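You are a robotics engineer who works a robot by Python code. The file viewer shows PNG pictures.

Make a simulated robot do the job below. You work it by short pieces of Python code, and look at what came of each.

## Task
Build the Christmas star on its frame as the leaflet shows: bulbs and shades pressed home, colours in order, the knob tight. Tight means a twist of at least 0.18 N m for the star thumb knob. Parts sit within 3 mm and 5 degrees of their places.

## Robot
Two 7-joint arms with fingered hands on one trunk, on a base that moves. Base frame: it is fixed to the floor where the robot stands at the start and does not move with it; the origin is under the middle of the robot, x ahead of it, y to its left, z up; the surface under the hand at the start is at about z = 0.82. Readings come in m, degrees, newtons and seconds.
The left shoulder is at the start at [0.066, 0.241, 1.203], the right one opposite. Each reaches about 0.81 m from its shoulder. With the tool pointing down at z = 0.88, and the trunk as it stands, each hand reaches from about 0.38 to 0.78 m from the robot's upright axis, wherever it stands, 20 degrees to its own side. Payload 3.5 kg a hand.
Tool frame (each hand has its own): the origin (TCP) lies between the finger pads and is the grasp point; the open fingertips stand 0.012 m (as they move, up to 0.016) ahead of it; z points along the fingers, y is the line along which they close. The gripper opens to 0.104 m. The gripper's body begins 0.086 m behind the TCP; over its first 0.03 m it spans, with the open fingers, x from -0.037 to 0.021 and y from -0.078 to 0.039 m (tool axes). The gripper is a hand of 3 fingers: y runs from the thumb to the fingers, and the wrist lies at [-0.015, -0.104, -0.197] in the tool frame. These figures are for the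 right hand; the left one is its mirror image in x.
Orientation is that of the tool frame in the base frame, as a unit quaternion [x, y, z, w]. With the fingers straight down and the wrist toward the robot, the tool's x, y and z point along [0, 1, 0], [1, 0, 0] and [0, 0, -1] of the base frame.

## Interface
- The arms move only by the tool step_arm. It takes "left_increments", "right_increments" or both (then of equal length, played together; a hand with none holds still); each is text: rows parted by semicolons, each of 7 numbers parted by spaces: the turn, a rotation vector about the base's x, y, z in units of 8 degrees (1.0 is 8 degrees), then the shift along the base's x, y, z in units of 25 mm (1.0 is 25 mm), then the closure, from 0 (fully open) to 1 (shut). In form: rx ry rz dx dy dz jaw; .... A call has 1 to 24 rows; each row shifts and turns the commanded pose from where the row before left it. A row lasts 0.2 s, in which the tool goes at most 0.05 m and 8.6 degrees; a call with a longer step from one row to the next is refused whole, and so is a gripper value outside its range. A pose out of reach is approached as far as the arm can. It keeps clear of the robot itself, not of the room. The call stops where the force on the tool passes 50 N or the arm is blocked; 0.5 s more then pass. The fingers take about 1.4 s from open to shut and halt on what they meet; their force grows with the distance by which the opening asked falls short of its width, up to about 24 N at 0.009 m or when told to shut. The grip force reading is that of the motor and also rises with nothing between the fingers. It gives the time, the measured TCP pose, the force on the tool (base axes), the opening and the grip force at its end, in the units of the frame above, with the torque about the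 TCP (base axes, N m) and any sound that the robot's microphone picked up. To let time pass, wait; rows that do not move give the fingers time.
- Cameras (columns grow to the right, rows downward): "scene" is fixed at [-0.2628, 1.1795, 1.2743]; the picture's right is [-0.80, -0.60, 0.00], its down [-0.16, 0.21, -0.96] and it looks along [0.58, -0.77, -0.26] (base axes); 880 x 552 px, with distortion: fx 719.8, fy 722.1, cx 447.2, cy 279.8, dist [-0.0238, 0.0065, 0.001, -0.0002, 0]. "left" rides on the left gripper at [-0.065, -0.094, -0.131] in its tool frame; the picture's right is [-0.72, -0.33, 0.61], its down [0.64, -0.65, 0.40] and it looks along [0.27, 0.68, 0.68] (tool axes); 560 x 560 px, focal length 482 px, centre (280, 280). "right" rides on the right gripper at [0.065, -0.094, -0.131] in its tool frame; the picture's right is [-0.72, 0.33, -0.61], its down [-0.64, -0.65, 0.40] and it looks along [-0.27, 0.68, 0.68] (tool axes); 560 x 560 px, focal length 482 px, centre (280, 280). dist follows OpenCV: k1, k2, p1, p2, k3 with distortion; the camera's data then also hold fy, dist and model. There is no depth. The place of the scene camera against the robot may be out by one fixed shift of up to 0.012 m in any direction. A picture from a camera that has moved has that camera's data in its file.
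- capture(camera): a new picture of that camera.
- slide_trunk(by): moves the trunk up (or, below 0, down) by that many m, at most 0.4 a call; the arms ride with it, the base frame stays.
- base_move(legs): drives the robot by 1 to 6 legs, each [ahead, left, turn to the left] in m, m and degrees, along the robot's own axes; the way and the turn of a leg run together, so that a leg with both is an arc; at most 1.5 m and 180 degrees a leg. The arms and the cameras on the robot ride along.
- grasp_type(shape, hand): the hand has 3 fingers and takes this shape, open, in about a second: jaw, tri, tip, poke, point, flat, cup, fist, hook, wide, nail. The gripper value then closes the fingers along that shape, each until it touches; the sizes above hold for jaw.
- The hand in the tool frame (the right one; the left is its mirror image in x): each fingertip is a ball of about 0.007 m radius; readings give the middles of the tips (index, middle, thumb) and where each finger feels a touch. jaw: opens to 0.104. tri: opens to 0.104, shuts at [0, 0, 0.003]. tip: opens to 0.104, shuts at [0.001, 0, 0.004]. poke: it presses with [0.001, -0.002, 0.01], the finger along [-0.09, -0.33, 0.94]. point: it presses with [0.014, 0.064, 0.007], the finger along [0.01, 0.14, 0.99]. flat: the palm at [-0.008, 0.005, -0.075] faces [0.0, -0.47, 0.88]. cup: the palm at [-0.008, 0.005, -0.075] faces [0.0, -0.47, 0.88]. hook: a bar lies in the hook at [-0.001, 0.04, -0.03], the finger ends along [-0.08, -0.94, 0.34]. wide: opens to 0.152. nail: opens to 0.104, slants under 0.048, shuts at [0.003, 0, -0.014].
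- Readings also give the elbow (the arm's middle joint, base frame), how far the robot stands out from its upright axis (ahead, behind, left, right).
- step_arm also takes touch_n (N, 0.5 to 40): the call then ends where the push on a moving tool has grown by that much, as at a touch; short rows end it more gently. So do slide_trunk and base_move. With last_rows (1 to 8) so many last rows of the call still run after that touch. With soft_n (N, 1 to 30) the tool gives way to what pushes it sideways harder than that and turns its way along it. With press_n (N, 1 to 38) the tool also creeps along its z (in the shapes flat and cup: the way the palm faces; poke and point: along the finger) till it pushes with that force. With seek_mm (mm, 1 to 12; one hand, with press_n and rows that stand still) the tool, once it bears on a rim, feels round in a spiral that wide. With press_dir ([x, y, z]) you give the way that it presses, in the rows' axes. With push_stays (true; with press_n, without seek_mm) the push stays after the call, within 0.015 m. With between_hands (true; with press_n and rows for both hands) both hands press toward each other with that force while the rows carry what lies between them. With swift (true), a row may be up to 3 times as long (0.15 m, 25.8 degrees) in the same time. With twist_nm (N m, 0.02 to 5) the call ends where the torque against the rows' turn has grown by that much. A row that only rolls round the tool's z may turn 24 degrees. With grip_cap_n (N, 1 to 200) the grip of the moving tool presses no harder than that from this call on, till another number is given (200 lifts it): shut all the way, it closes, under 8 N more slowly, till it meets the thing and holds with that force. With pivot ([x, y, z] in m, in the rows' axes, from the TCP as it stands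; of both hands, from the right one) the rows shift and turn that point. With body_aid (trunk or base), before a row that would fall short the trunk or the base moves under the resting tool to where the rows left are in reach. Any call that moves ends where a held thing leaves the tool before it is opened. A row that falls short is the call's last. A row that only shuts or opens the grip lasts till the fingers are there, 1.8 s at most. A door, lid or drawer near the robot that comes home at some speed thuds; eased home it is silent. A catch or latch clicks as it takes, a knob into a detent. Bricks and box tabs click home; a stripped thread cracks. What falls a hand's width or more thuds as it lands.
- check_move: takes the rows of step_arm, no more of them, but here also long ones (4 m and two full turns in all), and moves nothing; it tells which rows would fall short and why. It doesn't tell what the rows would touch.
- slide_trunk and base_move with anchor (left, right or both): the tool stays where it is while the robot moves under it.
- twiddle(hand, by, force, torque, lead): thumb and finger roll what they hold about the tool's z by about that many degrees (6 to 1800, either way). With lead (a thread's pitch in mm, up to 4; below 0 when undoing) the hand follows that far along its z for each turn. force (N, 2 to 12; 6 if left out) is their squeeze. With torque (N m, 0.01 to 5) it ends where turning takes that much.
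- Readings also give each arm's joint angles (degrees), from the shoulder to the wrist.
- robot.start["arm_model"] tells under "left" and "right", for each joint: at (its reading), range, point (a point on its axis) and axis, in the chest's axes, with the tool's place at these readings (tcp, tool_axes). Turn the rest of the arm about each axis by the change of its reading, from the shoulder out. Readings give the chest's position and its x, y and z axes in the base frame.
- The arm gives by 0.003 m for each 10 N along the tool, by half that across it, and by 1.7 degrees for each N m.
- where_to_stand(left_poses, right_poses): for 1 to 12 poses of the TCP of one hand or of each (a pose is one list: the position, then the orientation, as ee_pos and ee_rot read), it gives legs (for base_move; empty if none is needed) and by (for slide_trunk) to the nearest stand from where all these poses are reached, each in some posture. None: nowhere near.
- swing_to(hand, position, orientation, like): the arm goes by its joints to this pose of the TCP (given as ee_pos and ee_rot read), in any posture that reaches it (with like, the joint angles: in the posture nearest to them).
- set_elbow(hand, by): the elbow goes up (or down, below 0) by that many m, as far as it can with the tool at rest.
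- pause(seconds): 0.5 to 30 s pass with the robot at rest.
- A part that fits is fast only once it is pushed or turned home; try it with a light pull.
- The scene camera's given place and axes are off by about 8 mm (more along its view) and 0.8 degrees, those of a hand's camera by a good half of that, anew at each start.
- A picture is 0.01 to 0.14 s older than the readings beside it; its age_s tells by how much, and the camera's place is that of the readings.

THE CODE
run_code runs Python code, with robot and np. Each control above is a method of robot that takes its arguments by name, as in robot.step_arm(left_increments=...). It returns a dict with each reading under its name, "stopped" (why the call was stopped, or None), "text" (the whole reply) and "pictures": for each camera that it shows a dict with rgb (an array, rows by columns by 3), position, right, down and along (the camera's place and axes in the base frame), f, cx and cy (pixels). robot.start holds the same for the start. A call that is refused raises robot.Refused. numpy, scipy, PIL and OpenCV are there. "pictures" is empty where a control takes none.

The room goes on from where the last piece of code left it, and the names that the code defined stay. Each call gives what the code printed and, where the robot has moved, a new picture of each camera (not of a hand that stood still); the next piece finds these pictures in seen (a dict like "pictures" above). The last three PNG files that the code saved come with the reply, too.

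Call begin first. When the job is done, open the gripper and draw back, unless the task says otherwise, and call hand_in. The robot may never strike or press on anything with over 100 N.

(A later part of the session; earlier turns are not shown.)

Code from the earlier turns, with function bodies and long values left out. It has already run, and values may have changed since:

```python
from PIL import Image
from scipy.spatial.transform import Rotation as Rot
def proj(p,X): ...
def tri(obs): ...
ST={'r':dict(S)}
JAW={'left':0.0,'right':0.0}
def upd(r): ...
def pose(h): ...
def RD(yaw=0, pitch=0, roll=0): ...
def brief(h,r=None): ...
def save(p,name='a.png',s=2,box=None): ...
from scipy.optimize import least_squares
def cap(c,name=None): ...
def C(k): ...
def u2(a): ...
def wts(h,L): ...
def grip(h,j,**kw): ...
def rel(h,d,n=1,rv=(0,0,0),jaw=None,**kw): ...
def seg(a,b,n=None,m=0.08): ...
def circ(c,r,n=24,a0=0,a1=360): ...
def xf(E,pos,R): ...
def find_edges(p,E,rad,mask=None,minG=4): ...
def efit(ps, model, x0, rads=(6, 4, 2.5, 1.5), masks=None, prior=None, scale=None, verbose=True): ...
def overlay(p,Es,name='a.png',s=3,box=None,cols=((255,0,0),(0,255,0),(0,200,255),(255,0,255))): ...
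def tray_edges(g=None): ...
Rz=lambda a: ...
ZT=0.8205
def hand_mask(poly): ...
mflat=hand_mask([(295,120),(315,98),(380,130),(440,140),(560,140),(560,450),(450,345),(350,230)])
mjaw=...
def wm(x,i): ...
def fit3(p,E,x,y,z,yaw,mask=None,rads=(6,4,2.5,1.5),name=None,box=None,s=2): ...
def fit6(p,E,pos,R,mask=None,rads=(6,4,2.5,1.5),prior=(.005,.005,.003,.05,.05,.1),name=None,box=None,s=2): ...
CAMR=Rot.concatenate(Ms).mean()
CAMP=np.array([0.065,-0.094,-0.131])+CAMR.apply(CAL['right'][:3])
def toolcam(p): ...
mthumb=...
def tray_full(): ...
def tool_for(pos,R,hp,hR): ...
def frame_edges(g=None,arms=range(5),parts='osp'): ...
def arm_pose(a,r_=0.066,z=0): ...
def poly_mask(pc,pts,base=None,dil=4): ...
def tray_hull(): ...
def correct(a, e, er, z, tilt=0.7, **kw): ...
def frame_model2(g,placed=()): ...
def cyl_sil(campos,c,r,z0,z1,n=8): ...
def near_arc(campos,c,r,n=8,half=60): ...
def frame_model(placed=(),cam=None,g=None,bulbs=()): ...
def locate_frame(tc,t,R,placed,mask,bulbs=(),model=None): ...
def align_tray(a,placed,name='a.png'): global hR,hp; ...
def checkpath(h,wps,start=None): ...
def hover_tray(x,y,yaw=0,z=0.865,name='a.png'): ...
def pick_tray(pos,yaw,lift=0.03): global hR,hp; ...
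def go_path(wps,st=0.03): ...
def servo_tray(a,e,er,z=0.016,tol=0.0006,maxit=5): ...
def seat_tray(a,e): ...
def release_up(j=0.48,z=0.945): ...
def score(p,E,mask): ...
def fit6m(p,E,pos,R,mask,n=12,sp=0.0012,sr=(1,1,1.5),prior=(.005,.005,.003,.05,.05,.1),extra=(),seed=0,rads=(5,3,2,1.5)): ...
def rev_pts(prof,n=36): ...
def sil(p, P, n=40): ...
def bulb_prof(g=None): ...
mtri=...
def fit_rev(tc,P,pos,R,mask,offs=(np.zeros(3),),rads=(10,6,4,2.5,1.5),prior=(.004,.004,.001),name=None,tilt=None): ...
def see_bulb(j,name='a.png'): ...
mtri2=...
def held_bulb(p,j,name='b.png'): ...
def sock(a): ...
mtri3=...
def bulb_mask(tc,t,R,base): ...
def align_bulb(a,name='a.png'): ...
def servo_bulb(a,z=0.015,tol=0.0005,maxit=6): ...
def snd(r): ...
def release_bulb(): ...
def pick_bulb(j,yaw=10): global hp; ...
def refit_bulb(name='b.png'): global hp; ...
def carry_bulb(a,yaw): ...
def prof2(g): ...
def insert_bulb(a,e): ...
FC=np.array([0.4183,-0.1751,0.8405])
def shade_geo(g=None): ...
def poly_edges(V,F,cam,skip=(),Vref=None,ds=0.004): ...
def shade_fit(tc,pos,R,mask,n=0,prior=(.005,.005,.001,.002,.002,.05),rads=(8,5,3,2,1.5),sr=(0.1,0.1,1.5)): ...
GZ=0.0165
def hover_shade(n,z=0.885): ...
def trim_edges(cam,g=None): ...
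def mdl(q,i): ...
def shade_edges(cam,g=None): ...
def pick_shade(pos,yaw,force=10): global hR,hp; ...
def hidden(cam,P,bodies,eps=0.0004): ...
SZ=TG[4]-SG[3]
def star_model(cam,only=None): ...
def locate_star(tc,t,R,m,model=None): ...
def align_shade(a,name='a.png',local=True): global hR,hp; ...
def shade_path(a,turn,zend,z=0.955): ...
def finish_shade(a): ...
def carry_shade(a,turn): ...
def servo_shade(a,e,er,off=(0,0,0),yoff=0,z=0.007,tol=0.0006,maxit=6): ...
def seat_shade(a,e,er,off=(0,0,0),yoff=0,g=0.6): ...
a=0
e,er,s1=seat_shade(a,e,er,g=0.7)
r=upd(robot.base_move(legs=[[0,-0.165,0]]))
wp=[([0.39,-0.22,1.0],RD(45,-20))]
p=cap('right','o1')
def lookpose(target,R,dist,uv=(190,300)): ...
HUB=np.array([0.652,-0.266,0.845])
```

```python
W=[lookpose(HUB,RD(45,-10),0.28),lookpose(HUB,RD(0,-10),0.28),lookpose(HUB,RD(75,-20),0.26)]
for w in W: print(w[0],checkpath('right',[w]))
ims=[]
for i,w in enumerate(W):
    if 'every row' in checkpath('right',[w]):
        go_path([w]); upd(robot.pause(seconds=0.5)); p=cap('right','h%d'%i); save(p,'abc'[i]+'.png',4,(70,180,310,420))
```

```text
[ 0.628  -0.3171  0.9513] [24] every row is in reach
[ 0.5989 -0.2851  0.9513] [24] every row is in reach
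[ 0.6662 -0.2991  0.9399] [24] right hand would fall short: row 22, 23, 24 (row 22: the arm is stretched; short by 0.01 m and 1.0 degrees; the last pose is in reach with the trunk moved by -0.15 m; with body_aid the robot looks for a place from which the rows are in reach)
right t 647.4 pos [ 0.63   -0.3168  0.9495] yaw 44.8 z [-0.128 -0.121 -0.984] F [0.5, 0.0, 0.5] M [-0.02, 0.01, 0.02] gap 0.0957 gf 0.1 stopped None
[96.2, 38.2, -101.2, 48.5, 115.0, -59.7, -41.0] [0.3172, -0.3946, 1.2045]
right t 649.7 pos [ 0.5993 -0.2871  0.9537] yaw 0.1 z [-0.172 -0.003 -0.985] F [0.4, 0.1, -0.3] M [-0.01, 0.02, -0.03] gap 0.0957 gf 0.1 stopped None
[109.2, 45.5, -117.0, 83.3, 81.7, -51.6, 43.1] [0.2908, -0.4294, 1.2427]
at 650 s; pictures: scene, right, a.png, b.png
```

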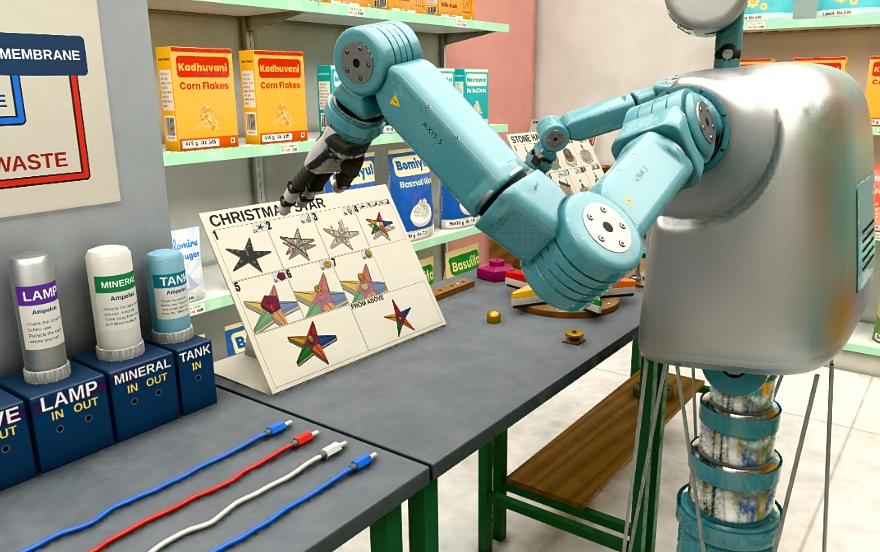

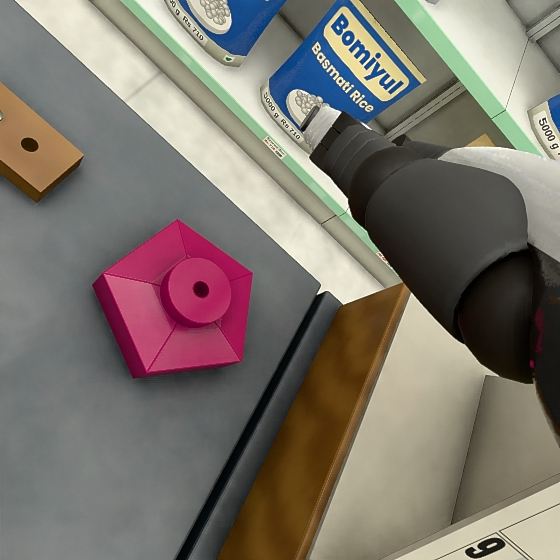

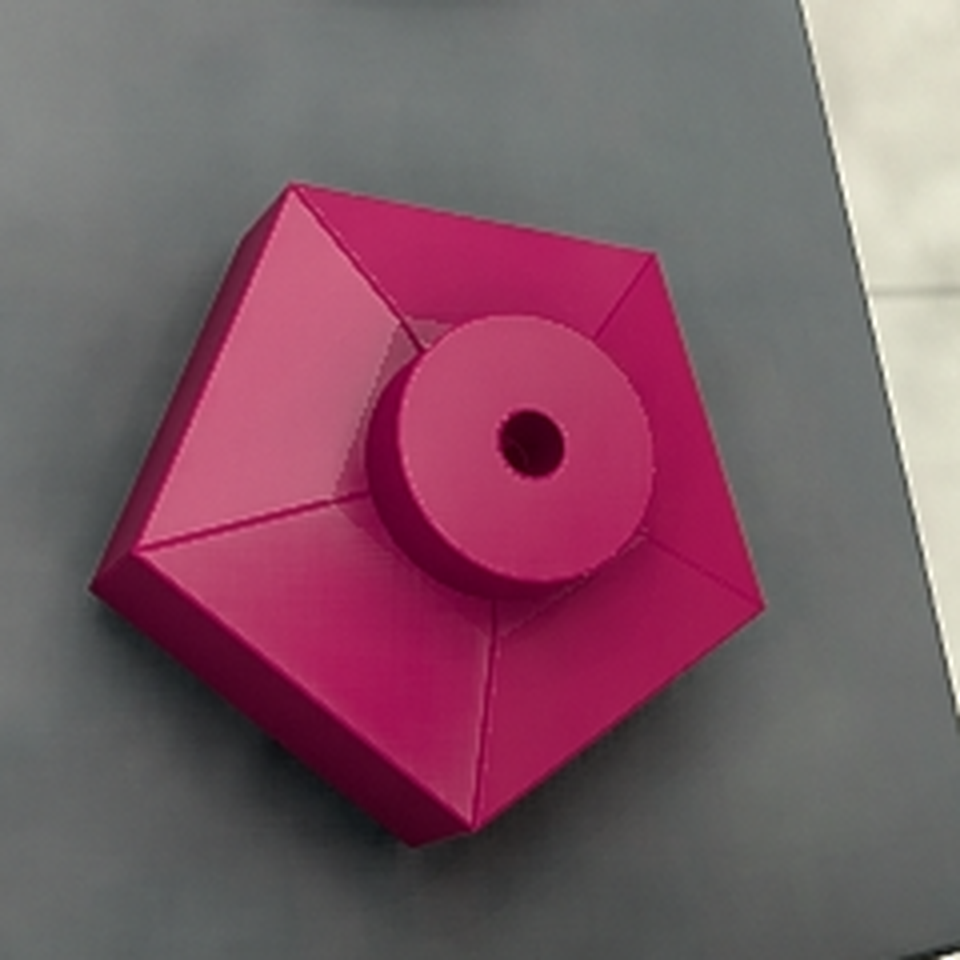

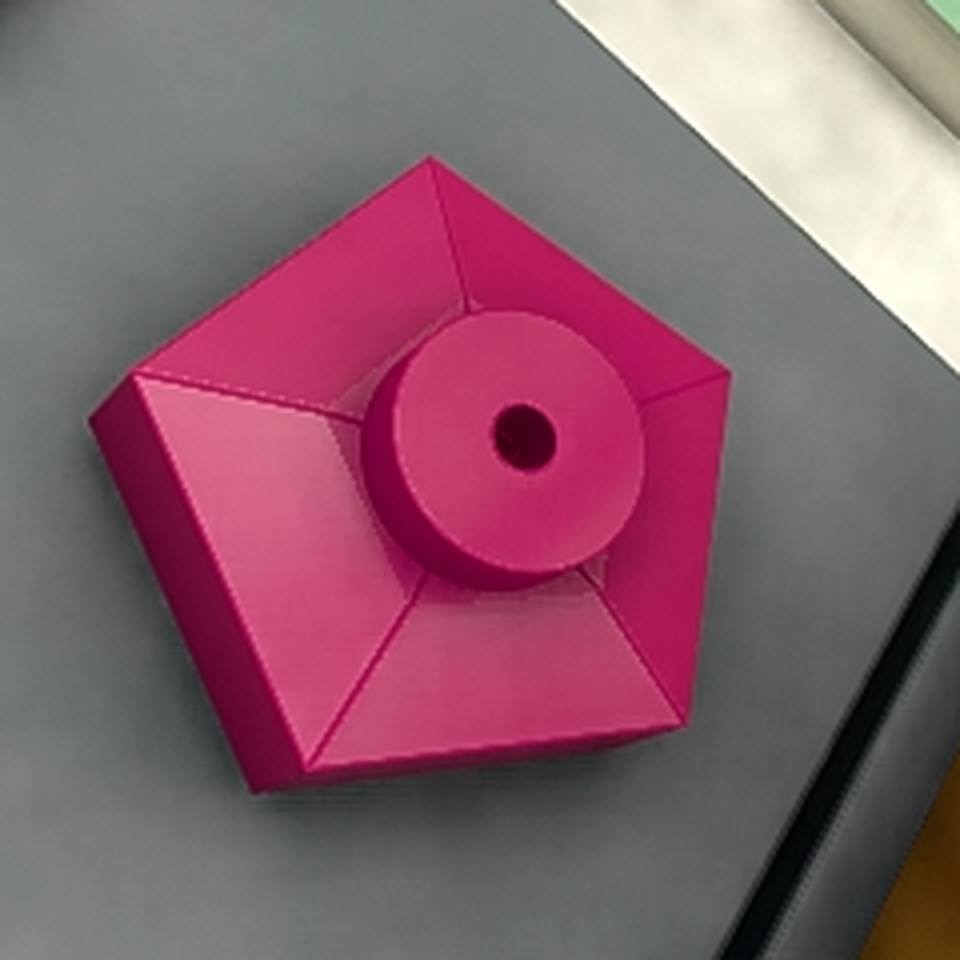

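```python
def q4(u,v): return np.array([70+(u+.5)/4-.5,180+(v+.5)/4-.5])
def q2(u,v): return np.array([(u+.5)/2-.5,(v+.5)/2-.5])
for nm,a_,b_,c_ in [('hole',(531,443),(524,437),(970,745)),('c1',(135,549),(306,768),None),('c1b',(90,588),(250,795),None),('c2',(294,184),(134,374),None),('c3',(656,254),(431,156),None),('c4',(766,606),(731,373),None),('c5',(474,830),(688,724),None)]:
    obs=[(C('h0'),*q4(*a_)),(C('h1'),*q4(*b_))]+([(C('o1'),*q2(*c_))] if c_ else [])
    X,e_=tri(obs); print(nm,X,np.round(e_,1).ravel())
```

```text
hole [ 0.6533 -0.2674  0.8643] [ 0.7  1.1 -0.6  1.4  0.5 -1.1]
c1 [ 0.6051 -0.2726  0.8477] [ 0.8 -0.2 -0.4  0.6]
c1b [ 0.6046 -0.2729  0.8249] [ 0.4 -0.1 -0.2  0.3]
c2 [ 0.6326 -0.2236  0.8484] [ 0.3 -0.  -0.2  0.3]
c3 [ 0.6889 -0.2342  0.8475] [ 0.6 -0.1 -0.3  0.5]
c4 [ 0.6951 -0.2909  0.8484] [ 0.4 -0.1 -0.2  0.3]
c5 [ 0.6436 -0.315   0.8478] [ 1.1 -0.3 -0.6  0.8]
at 650 s; pictures: none, as the robot has not moved
```

```python
def hub_geo(g):
    Rc,z0,h1,R2,h2,rb,h3,rh=g
    V=np.array([r_*u2(36+72*k)+[0,0,z] for r_,z in((Rc,z0),(Rc,h1),(R2,h2)) for k in range(5)])
    F=[[k,(k+1)%5,5+(k+1)%5,5+k] for k in range(5)]+[[5+k,5+(k+1)%5,10+(k+1)%5,10+k] for k in range(5)]+[[10,11,12,13,14],[0,1,2,3,4]]
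    return V,F
HG=np.array([0.0485,0.0,0.0275,0.021,0.035,0.0165,0.044,0.0045])
def hub_edges(cam,g=None,gref=None,keep=None):
    g=HG if g is None else g; gref=HG if gref is None else gref
    def mk(g_):
        V,F=hub_geo(g_); skip=[tuple(sorted((10+k,10+(k+1)%5))) for k in range(5)]
        return np.vstack([poly_edges(V,F,cam,skip=skip,Vref=hub_geo(gref)[0],ds=0.003),circ([0,0,g_[6]],g_[5],36),circ([0,0,g_[6]],g_[7],16),near_arc(cam,np.array([0,0,g_[4]]),g_[5],10,55)])
    Er=mk(gref); ok=~hidden(cam,Er[:,:3],[rev_pts([(gref[5],gref[4]),(gref[5],gref[6])],24)],eps=0.0005)
    return mk(g)[ok]
ks=['h0','h1','o1']; ps=[C(k) for k in ks]
c0=np.array([0.6532,-0.2673,ZT]); y0=np.degrees(np.arctan2(-0.2342+0.2673,0.6889-0.6532))-36; print(y0)
cams=[Rz(-y0).apply(p['position']-c0) for p in ps]
def mdl(x,i):
    off=np.zeros(3) if i==0 else x[11+3*(i-1):14+3*(i-1)]
    return xf(hub_edges(cams[i],x[3:11]),c0+[x[0],x[1],0]+off,Rz(y0+x[2]*1000))
x0=np.r_[0,0,0,HG,np.zeros(6)]; x0[4]=0.003
x=efit(ps,mdl,x0,rads=(4,3,2,1.5),masks=[mflat]*3,prior=[.01]*11+[.0007]*6)
print((x*1000).round(2))
for i in range(2): overlay(ps[i],[mdl(x,i)],'ab'[i]+'.png',4,(70,180,310,420),cols=[(0,255,0)])
overlay(ps[2],[mdl(x,2)],'c.png',6,(390,300,530,450),cols=[(0,255,0)]);
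```

```text
6.835782392622832
fit n 627 inl 603 med 0.23
[  0.12   0.38  -0.12  48.89   1.99  25.85 -52.81  43.07  18.54  43.26   4.65   0.94  -0.46   0.13  -0.46  -0.55  -0.01]
at 650 s; pictures: a.png, b.png, c.png
```

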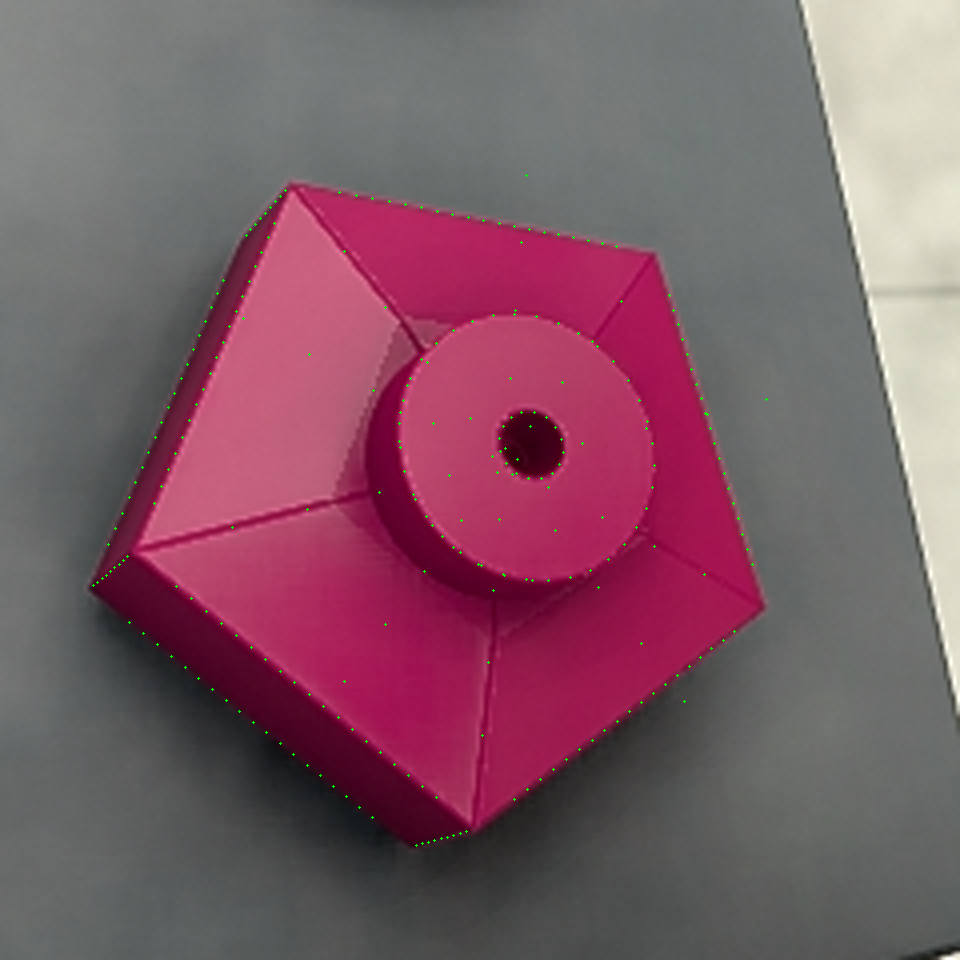

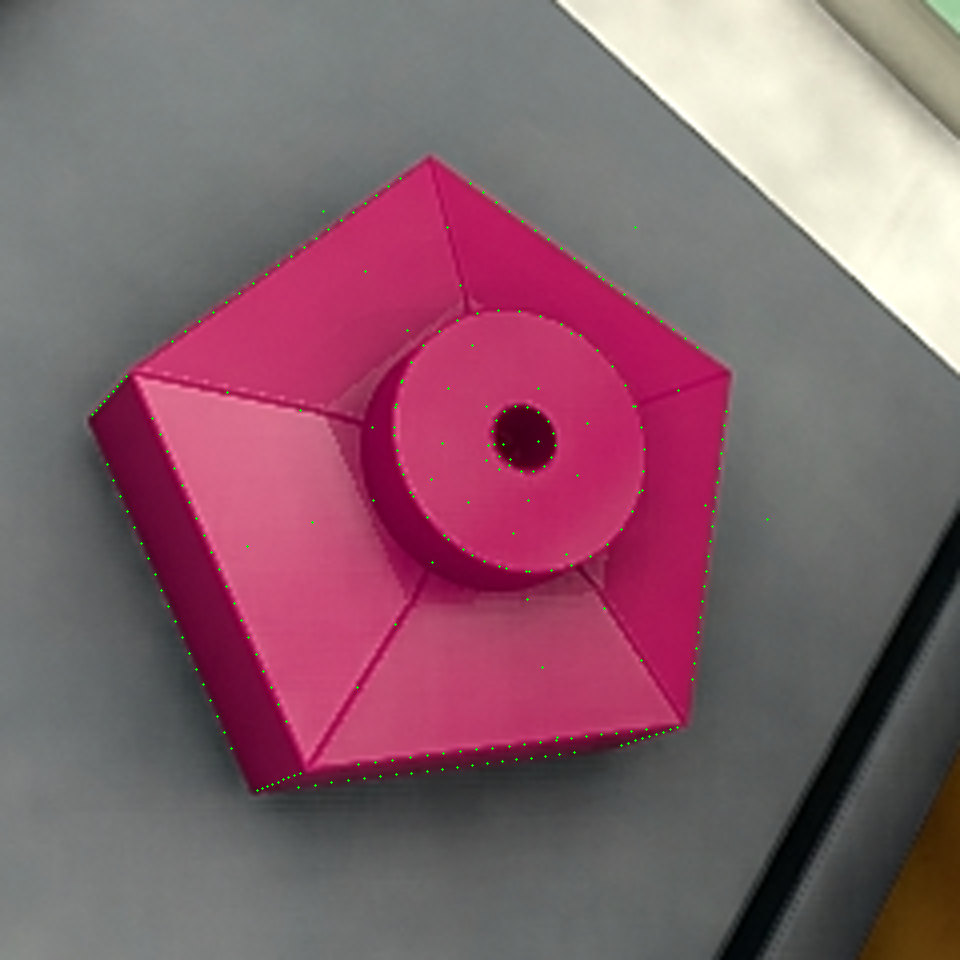

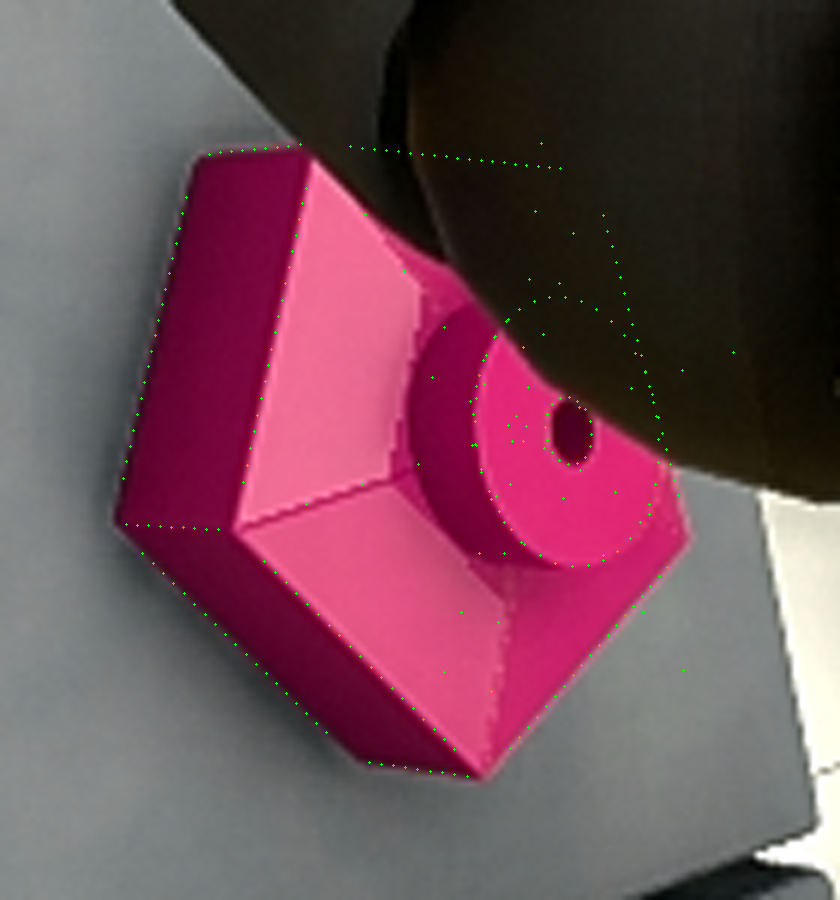

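```python
HG=np.array([0.0489,0.002,0.026,0.0245,0.032,0.0185,0.0433,0.00465])
def hub_edges(cam,g=None,gref=None):
    g=HG if g is None else g; gref=HG if gref is None else gref
    def mk(g_):
        V,F=hub_geo(g_); skip=[tuple(sorted((10+k,10+(k+1)%5))) for k in range(5)]+[(5+k,10+k) for k in range(5)]
        return np.vstack([poly_edges(V,F,cam,skip=skip,Vref=hub_geo(gref)[0],ds=0.003),circ([0,0,g_[6]],g_[5],36),circ([0,0,g_[6]],g_[7],16),near_arc(cam,np.array([0,0,g_[4]]),g_[5],10,55)])
    Er=mk(gref); ok=~hidden(cam,Er[:,:3],[rev_pts([(gref[5],gref[4]),(gref[5],gref[6])],24)],eps=0.0005)
    return mk(g)[ok]
x0=np.r_[x[:3],HG,x[11:]]
x=efit(ps,mdl,x0,rads=(3,2,1.5),masks=[mflat]*3,prior=[.01]*6+[1e-5]+[.01]*4+[.0007]*6)
print((x*1000).round(2))
overlay(ps[0],[mdl(x,0)],'a.png',4,(70,180,310,420),cols=[(0,255,0)])
overlay(ps[2],[mdl(x,2)],'c.png',6,(390,300,530,450),cols=[(0,255,0)]);
HUBC=c0+[x[0],x[1],0]+np.r_[(x[11:13]+x[14:16])/3,0]; HUBY=y0+x[2]*1000; print(HUBC,HUBY)
```

```text
fit n 582 inl 568 med 0.23
[ 0.16  0.4  -0.11 48.91  1.9  25.77 24.5  30.74 18.57 43.17  4.66  0.97 -0.5   0.09 -0.47 -0.55  0.08]
[ 0.6535 -0.2672  0.8205] 6.7287167613504995
at 650 s; pictures: a.png, c.png
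```

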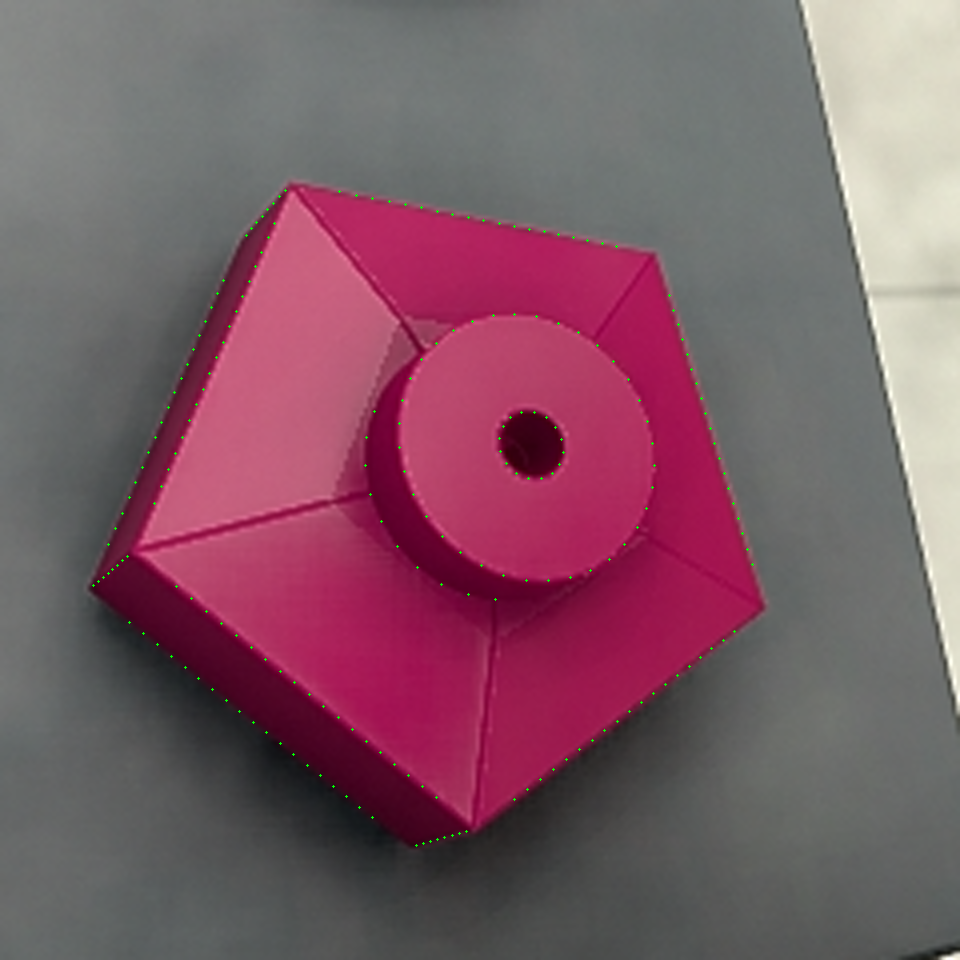

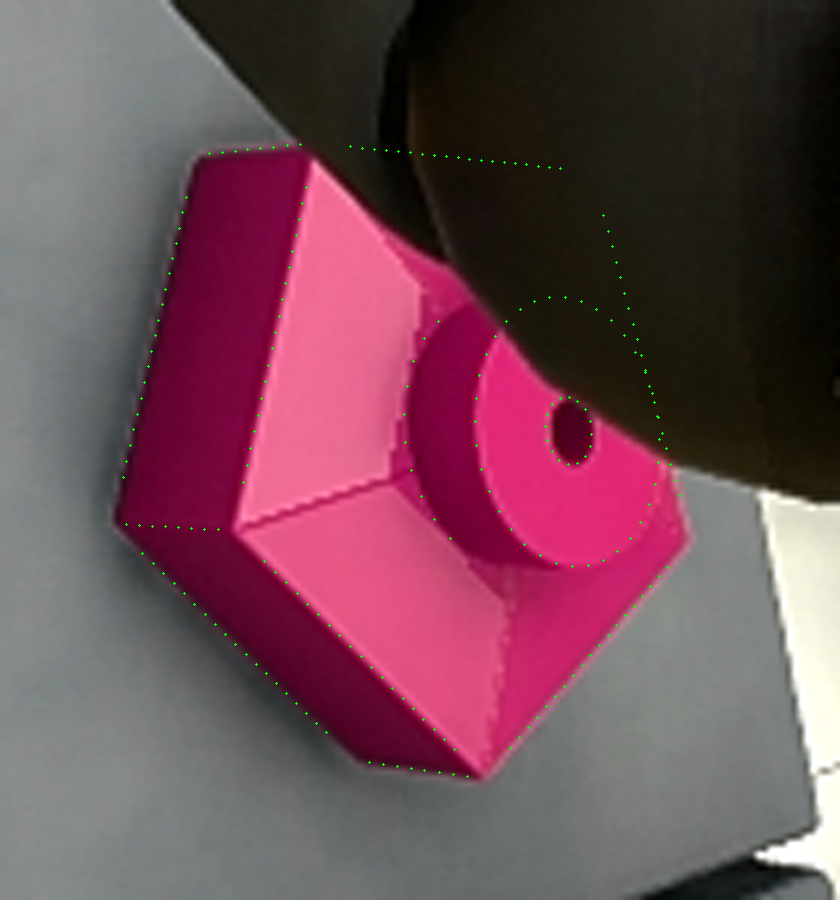

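```python
HG=x[3:11].copy()
Rg=RD(HUBY+18)
wp=[(HUBC+[0,0,0.12],Rg),(HUBC+[0,0,0.07],Rg),(HUBC+[0,0,0.042],Rg)]; c=checkpath('right',wp); print(c)
if 'every row' in c:
    go_path(wp[:1])
    upd(robot.grasp_type(shape='tri',hand='right')); JAW['right']=0
    grip('right',0.45); go_path(wp[1:2])
    upd(robot.pause(seconds=0.5)); p=cap('right','h3'); t,R=pose('right'); tc=toolcam(p)
    print(ST['r']['right_fingertips'])
    overlay(tc,[xf(hub_edges(Rz(-HUBY).apply(t+R.apply(CAMP)-HUBC)),R.inv().apply(HUBC-t),R.inv()*Rz(HUBY))],'a.png',2,cols=[(0,255,0)])
    Image.fromarray(np.hstack([(p['rgb']*(1-0.5*m_[...,None])).astype(np.uint8) for m_ in (mtri,mtri2,mtri3)])).save('b.png')
```

```text
[8, 16, 24] every row is in reach
right t 651.3 pos [ 0.6527 -0.2663  0.9403] yaw 24.7 z [ 0.002 -0.004 -1.   ] F [0.9, 0.1, 0.2] M [0.02, -0.02, 0.02] gap 0.0957 gf 0.0 stopped None
[100.6, 42.2, -109.2, 69.2, 97.6, -38.0, 1.1] [0.3033, -0.411, 1.2091]
right t 655.4 pos [ 0.6555 -0.2675  0.8899] yaw 25.1 z [-0.002  0.004 -1.   ] F [-0.6, 0.5, 0.1] M [-0.01, 0.03, 0.0] gap 0.0574 gf 0.0 stopped None
[94.0, 39.5, -109.2, 63.4, 100.3, -33.0, -3.9] [0.3151, -0.4025, 1.1814]
[[0.0078, 0.036, 0.0043], [-0.0089, 0.0361, 0.0029], [0.0001, -0.0368, 0.0024]]
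at 656 s; pictures: scene, right, a.png, b.png
```

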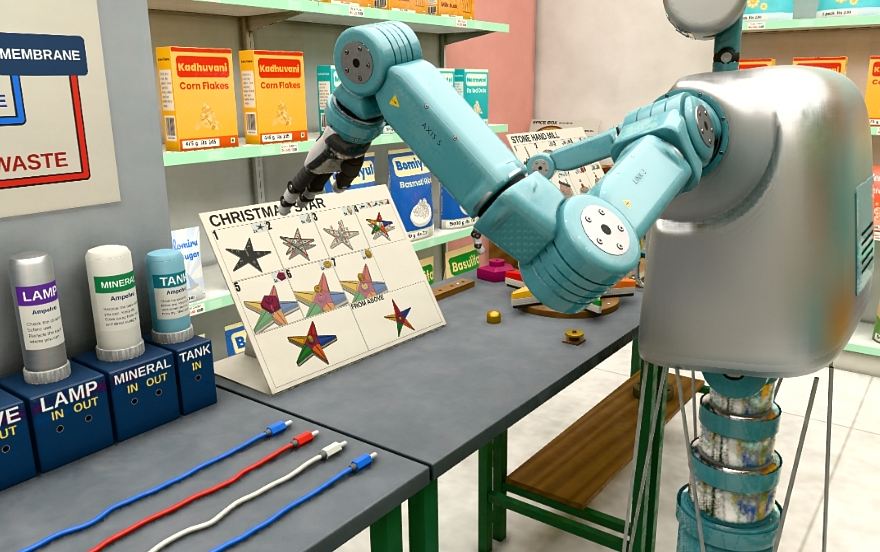

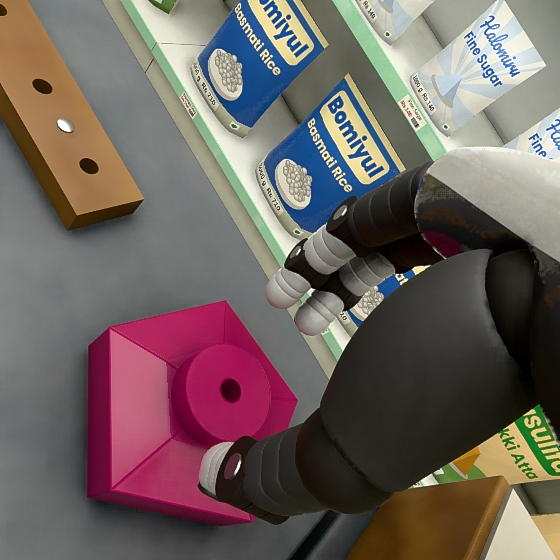

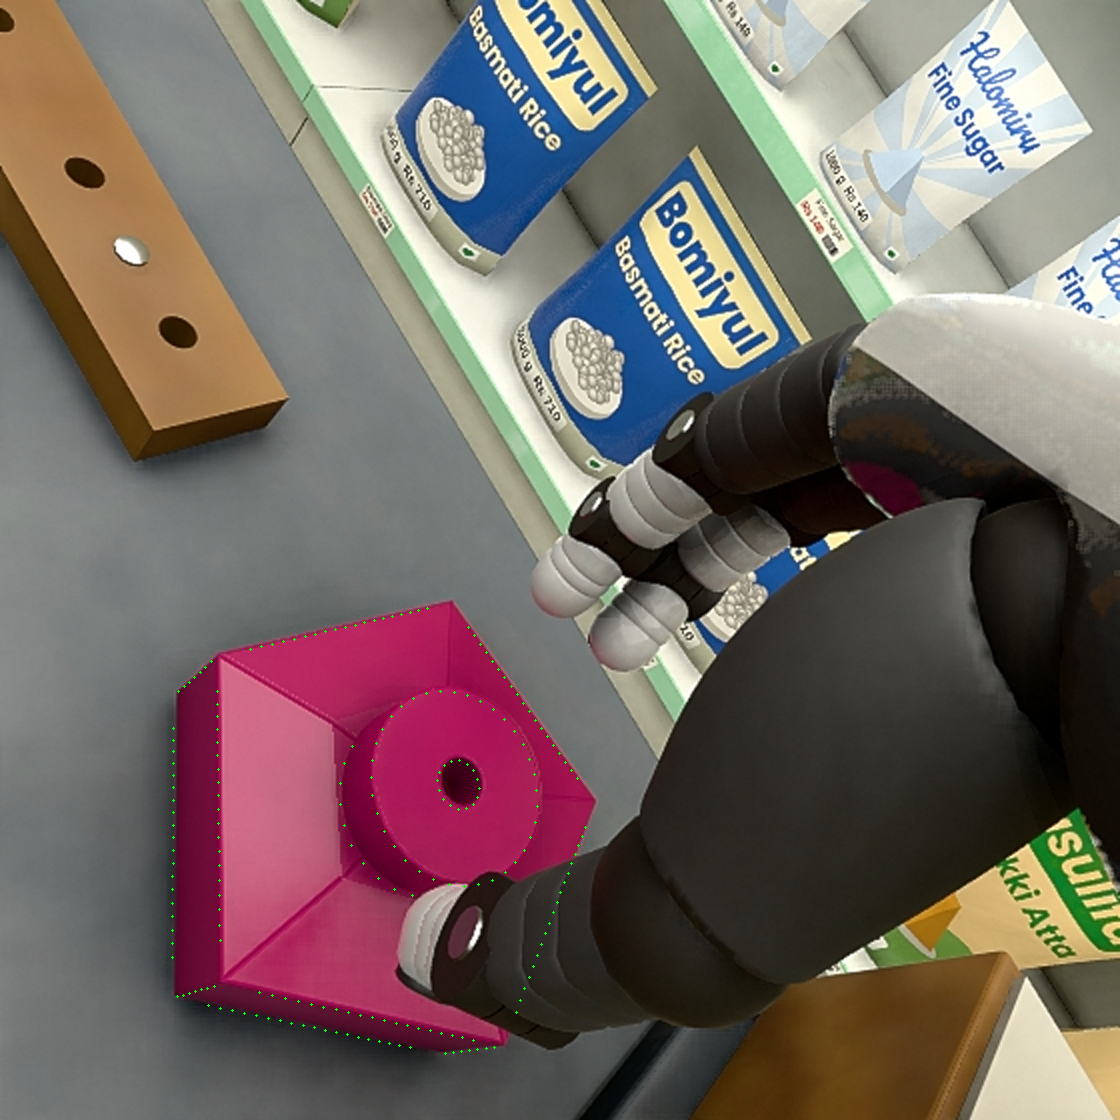

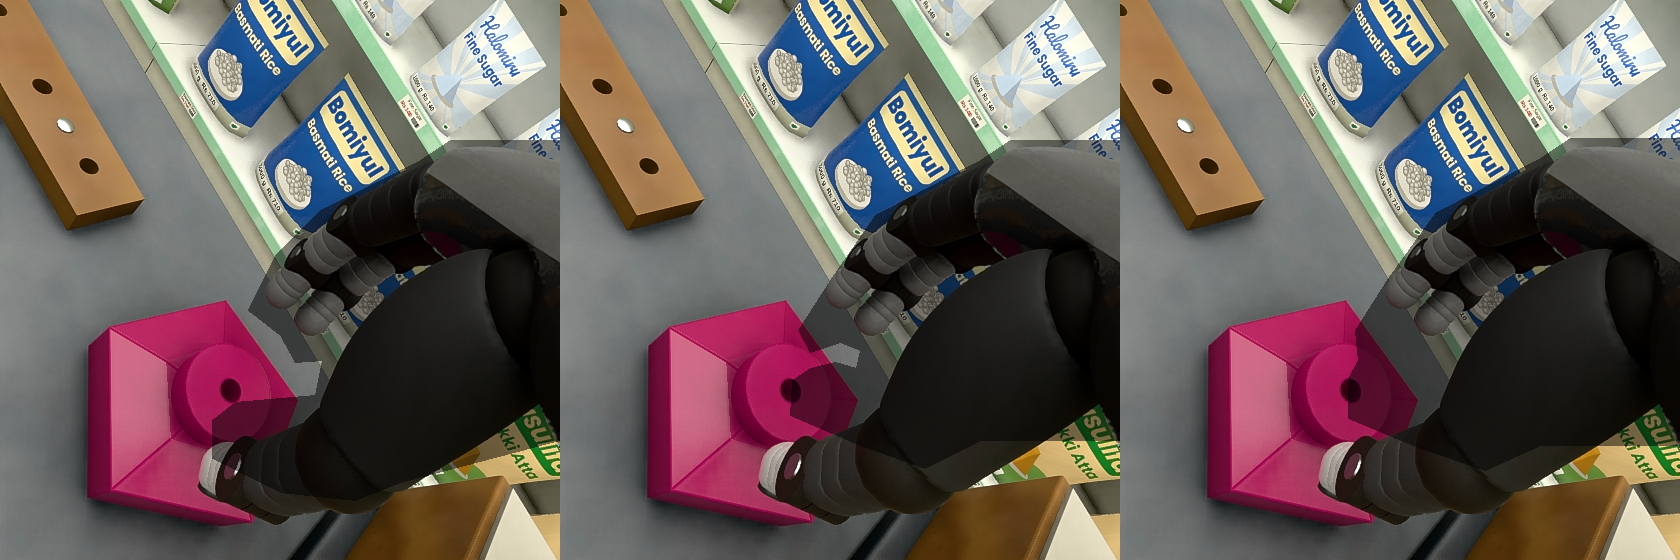

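```python
def hub_fit(tc,pos,R,mask,n=4,prior=(.005,.005,.003,.05,.05,.1),rads=(5,3,2,1.5),sr=(.7,.7,1)):
    E=hub_edges(R.inv().apply(CAMP-pos)); pos,R=fit6m(tc,E,pos,R,mask,n=n,prior=prior,rads=rads,sr=sr); return pos,R,E
hp,hR,E=hub_fit(tc,R.inv().apply(HUBC-t),R.inv()*Rz(HUBY),mjaw,prior=(.005,.005,.002,.005,.005,.05))
P=t+R.apply(hp); print(hp,P,(R*hR).as_rotvec(degrees=True))
d=P+[0,0,0.0422]-t
rel('right',[d[0],d[1],-0.012],n=3)
r=rel('right',[0,0,d[2]+0.012],n=6,touch_n=2.0); brief('right')
upd(robot.pause(seconds=0.5)); p=cap('right'); t,R=pose('right'); tc=toolcam(p)
hp,hR,E=hub_fit(tc,R.inv().apply(P-t),R.inv()*Rz(HUBY),mjaw,prior=(.005,.005,.002,.005,.005,.05)); print(hp)
overlay(tc,[xf(E,hp,hR)],'a.png',3,(60,200,400,560),cols=[(0,255,0)]);
```

```text
best score 139.6
[ 0.0005 -0.0013  0.0692] [ 0.6539 -0.2671  0.8209] [-0.3395  0.5987  6.5518]
right t 658.4 pos [ 0.6517 -0.2678  0.8631] yaw 25.1 z [-0.001  0.003 -1.   ] F [0.1, 0.4, -0.7] M [-0.01, 0.0, -0.02] gap 0.0574 gf 0.1 stopped None
best score 105.5
[-0.0005  0.002   0.0427]
at 659 s; pictures: scene, right, a.png
```

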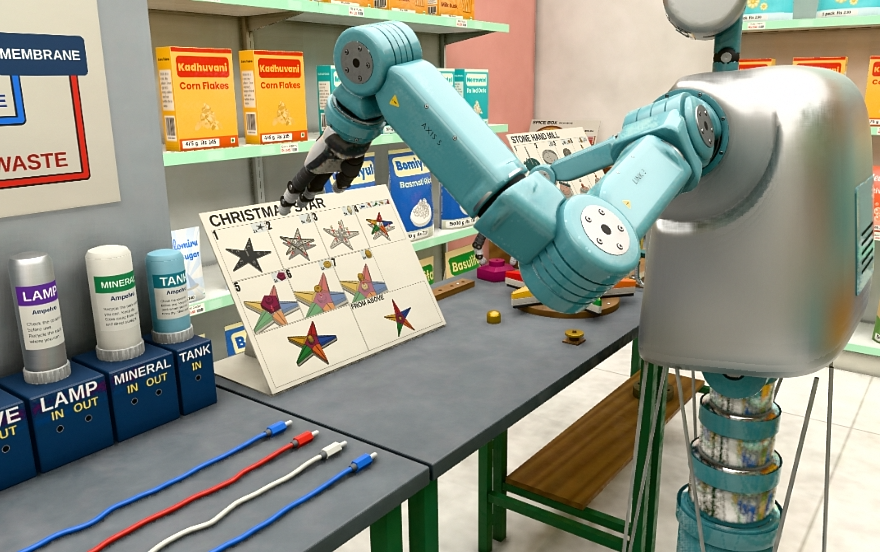

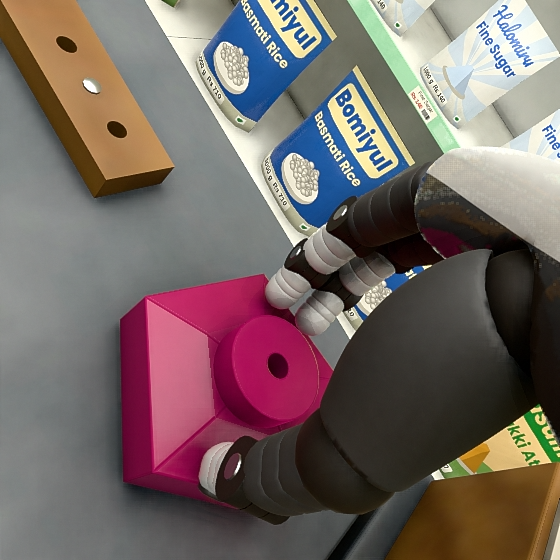

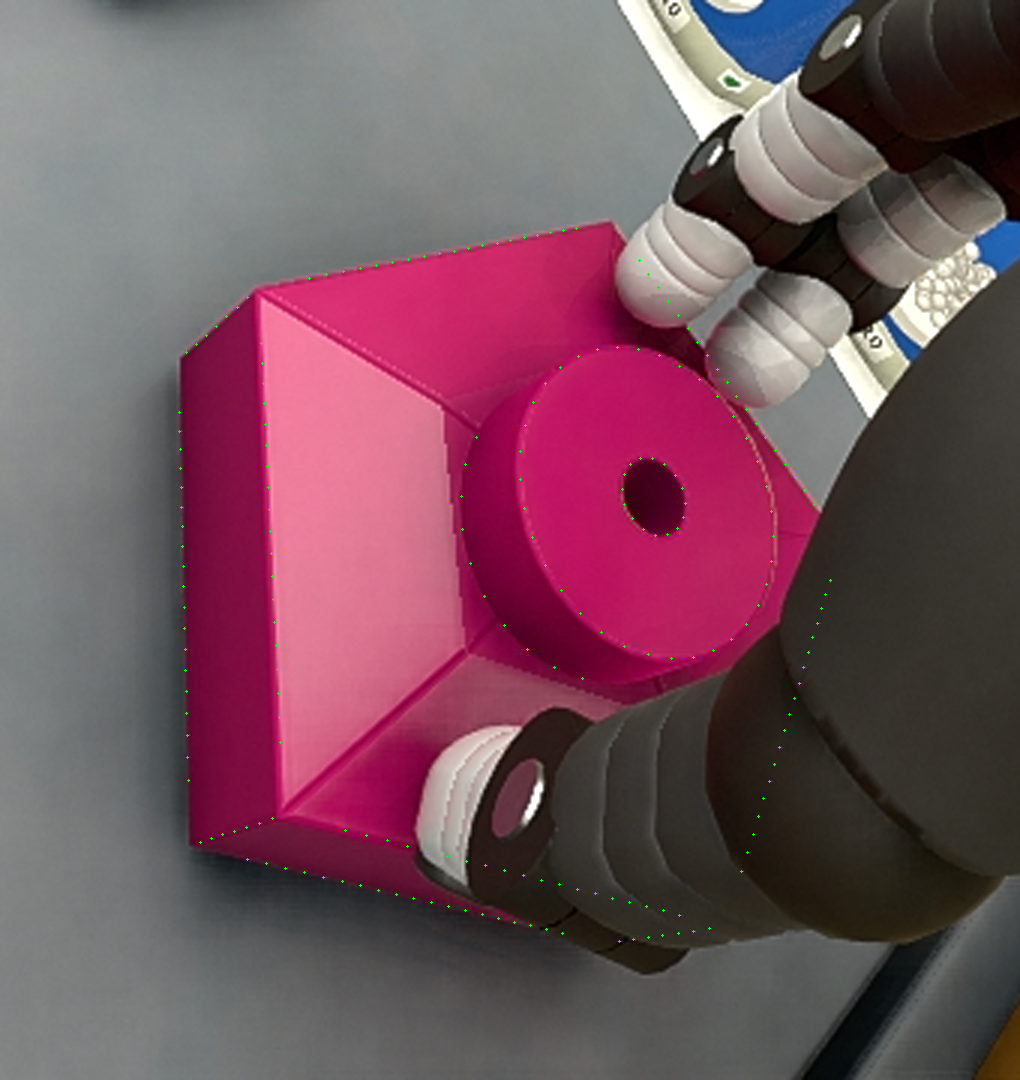

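```python
rel('right',R.apply([-0.0003,0.0017,0.0007]),n=2,touch_n=2); brief('right')
grip('right',1.0,grip_cap_n=10); r=rel('right',[0,0,0],n=3); brief('right')
r=rel('right',[0,0,0.03],n=6); brief('right'); print(r.get('right_touch'),r['right_fingertips'])
upd(robot.pause(seconds=0.5)); p=cap('right','h4'); t,R=pose('right'); tc=toolcam(p); print(ST['r']['right_mean force'])
hp,hR,E=hub_fit(tc,np.array([0,0,0.042]),hR,mthumb,n=12,sr=(2,2,2)); print(hp,(R*hR).as_rotvec(degrees=True))
overlay(tc,[xf(E,hp,hR)],'a.png',3,(60,200,400,560),cols=[(0,255,0)]);
```

```text
right t 659.6 pos [ 0.6528 -0.2675  0.8616] yaw 25.1 z [-0.002  0.001 -1.   ] F [-0.4, -0.4, -0.1] M [0.0, -0.04, 0.02] gap 0.0574 gf 0.1 stopped None
right t 662.0 pos [ 0.654  -0.2671  0.8636] yaw 25.1 z [ 0.002  0.006 -1.   ] F [-1.2, 0.4, 4.7] M [0.07, -0.14, 0.03] gap 0.0234 gf 9.4 stopped None
right t 663.7 pos [ 0.6538 -0.2654  0.8939] yaw 25.1 z [-0.002  0.004 -1.   ] F [0.6, -0.2, -0.1] M [0.03, 0.01, 0.01] gap 0.0239 gf 9.9 stopped None
[[0.0085, 0.0085, 0.0056], [-0.0079, 0.008, 0.0043], [0.0009, -0.027, 0.0033]] [[0.0092, 0.0136, 0.0043], [-0.0082, 0.0131, 0.0034], [-0.0003, -0.0315, 0.0034]]
[-0.02, -0.02, -0.23]
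best score 47.3
[-0.0034 -0.0035  0.0439] [-4.221   3.1875  5.684 ]
at 664 s; pictures: scene, right, a.png
```

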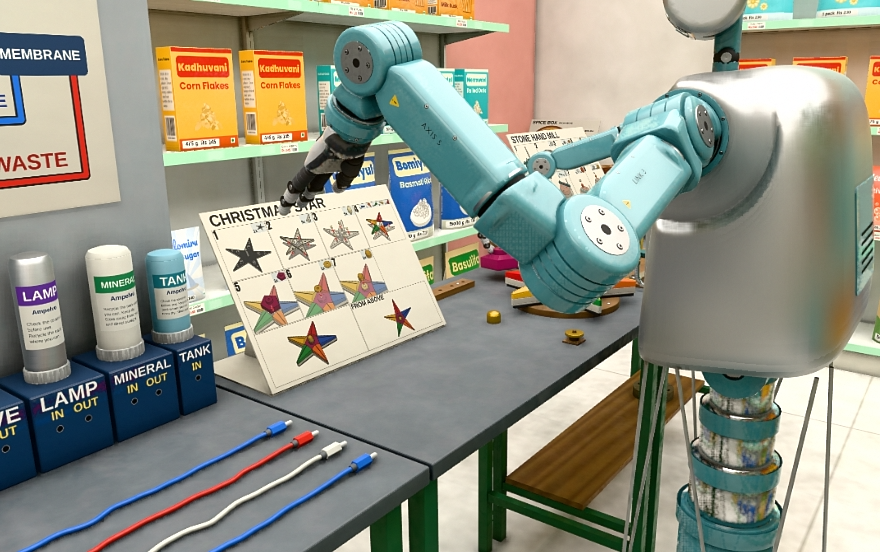

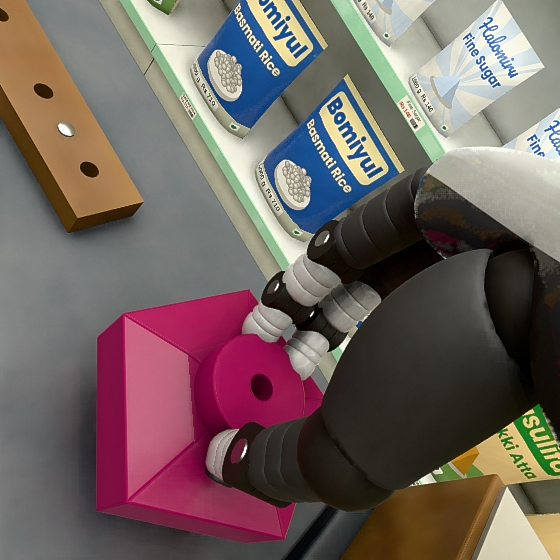

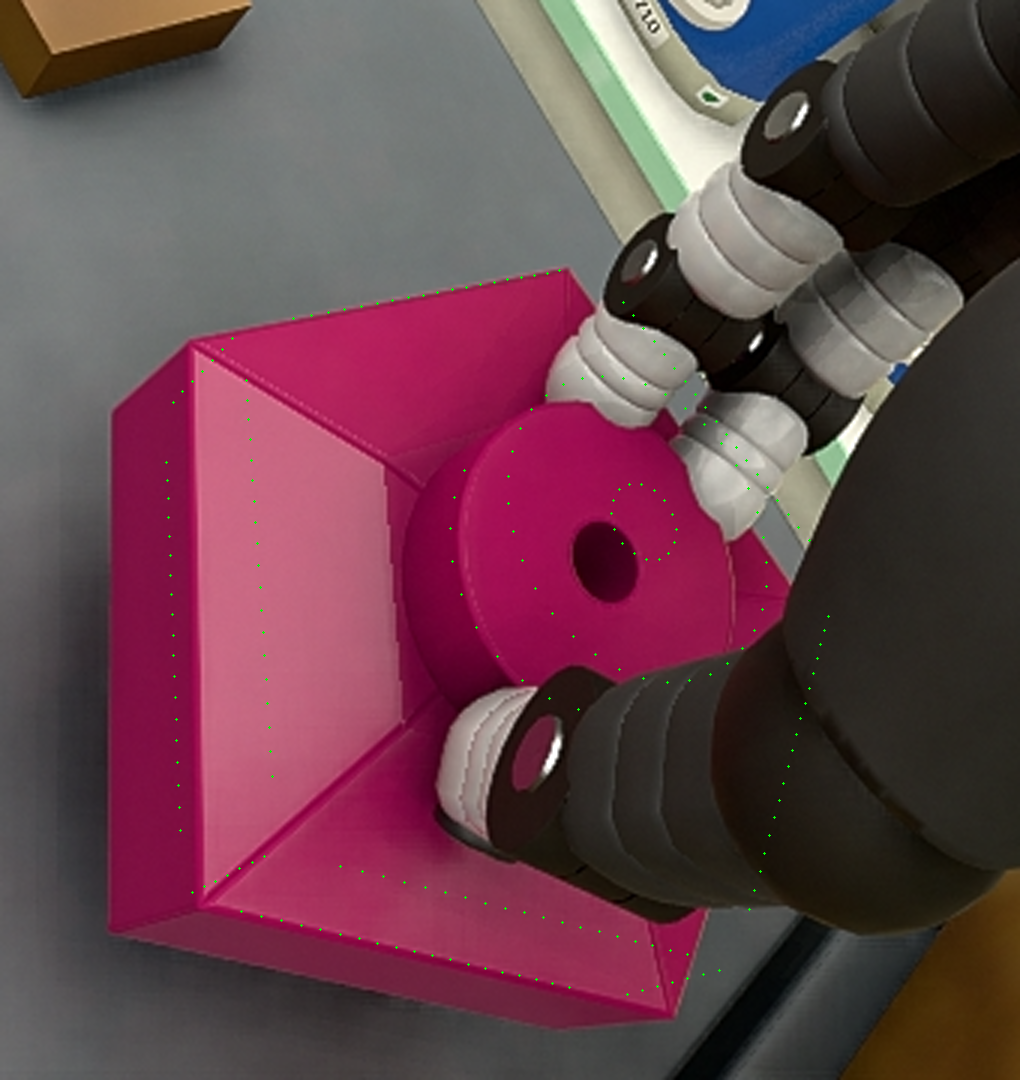

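```python
def q3(u,v): return np.array([60+(u+.5)/3-.5,200+(v+.5)/3-.5])
V,F=hub_geo(HG); hR0=R.inv()*Rz(HUBY)
print(proj(tc,hR0.apply(V)+[0,-0.009,0.042]).round(0)); 
obs=[(190,341),(568,269),(675,1016),(203,905),(112,412),(109,931),(562,1028)]
uv=np.array([q3(*o) for o in obs]); pr=proj(tc,hR0.apply(V[:10])+[0,-0.009,0.042]); idx=[int(np.argmin(np.linalg.norm(pr-u,axis=1))) for u in uv]; print(idx)
s_=least_squares(lambda q:(proj(tc,(Rot.from_rotvec(q[3:])*hR0).apply(V[idx])+q[:3])-uv).ravel(),[0,-0.009,0.042,0,0,0]); print(s_.x,s_.fun.round(1))
mhub=hand_mask([(203,440),(212,426),(256,419),(300,410),(318,400),(322,372),(300,384),(278,352),(238,335),(250,295),(330,190),(440,140),(560,140),(560,460),(400,500),(370,518),(290,514),(225,494),(203,480)])
hp,hR,E=hub_fit(tc,s_.x[:3],Rot.from_rotvec(s_.x[3:])*hR0,mhub,n=6); print(hp,(R*hR).as_rotvec(degrees=True))
overlay(tc,[xf(E,hp,hR)],'a.png',3,(60,200,400,560),cols=[(0,255,0)]);
```

```text
[[224. 310.]
 [101. 340.]
 [102. 513.]
 [251. 543.]
 [298. 413.]
 [254. 289.]
 [127. 317.]
 [133. 507.]
 [291. 540.]
 [334. 400.]
 [254. 337.]
 [191. 357.]
 [199. 446.]
 [272. 467.]
 [298. 398.]]
[6, 5, 8, 7, 1, 2, 3]
[ 0.0016 -0.0094  0.0432  0.0248 -0.0045  0.0138] [-0.  -0.1  0.6 -0.5  1.  -0.3 -0.4 -0.2  0.   0.9  0.4  0.2 -1.5  0. ]
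best score 114.6
[ 0.0023 -0.0098  0.0428] [0.8167 1.6734 6.1869]
at 664 s; pictures: a.png
```

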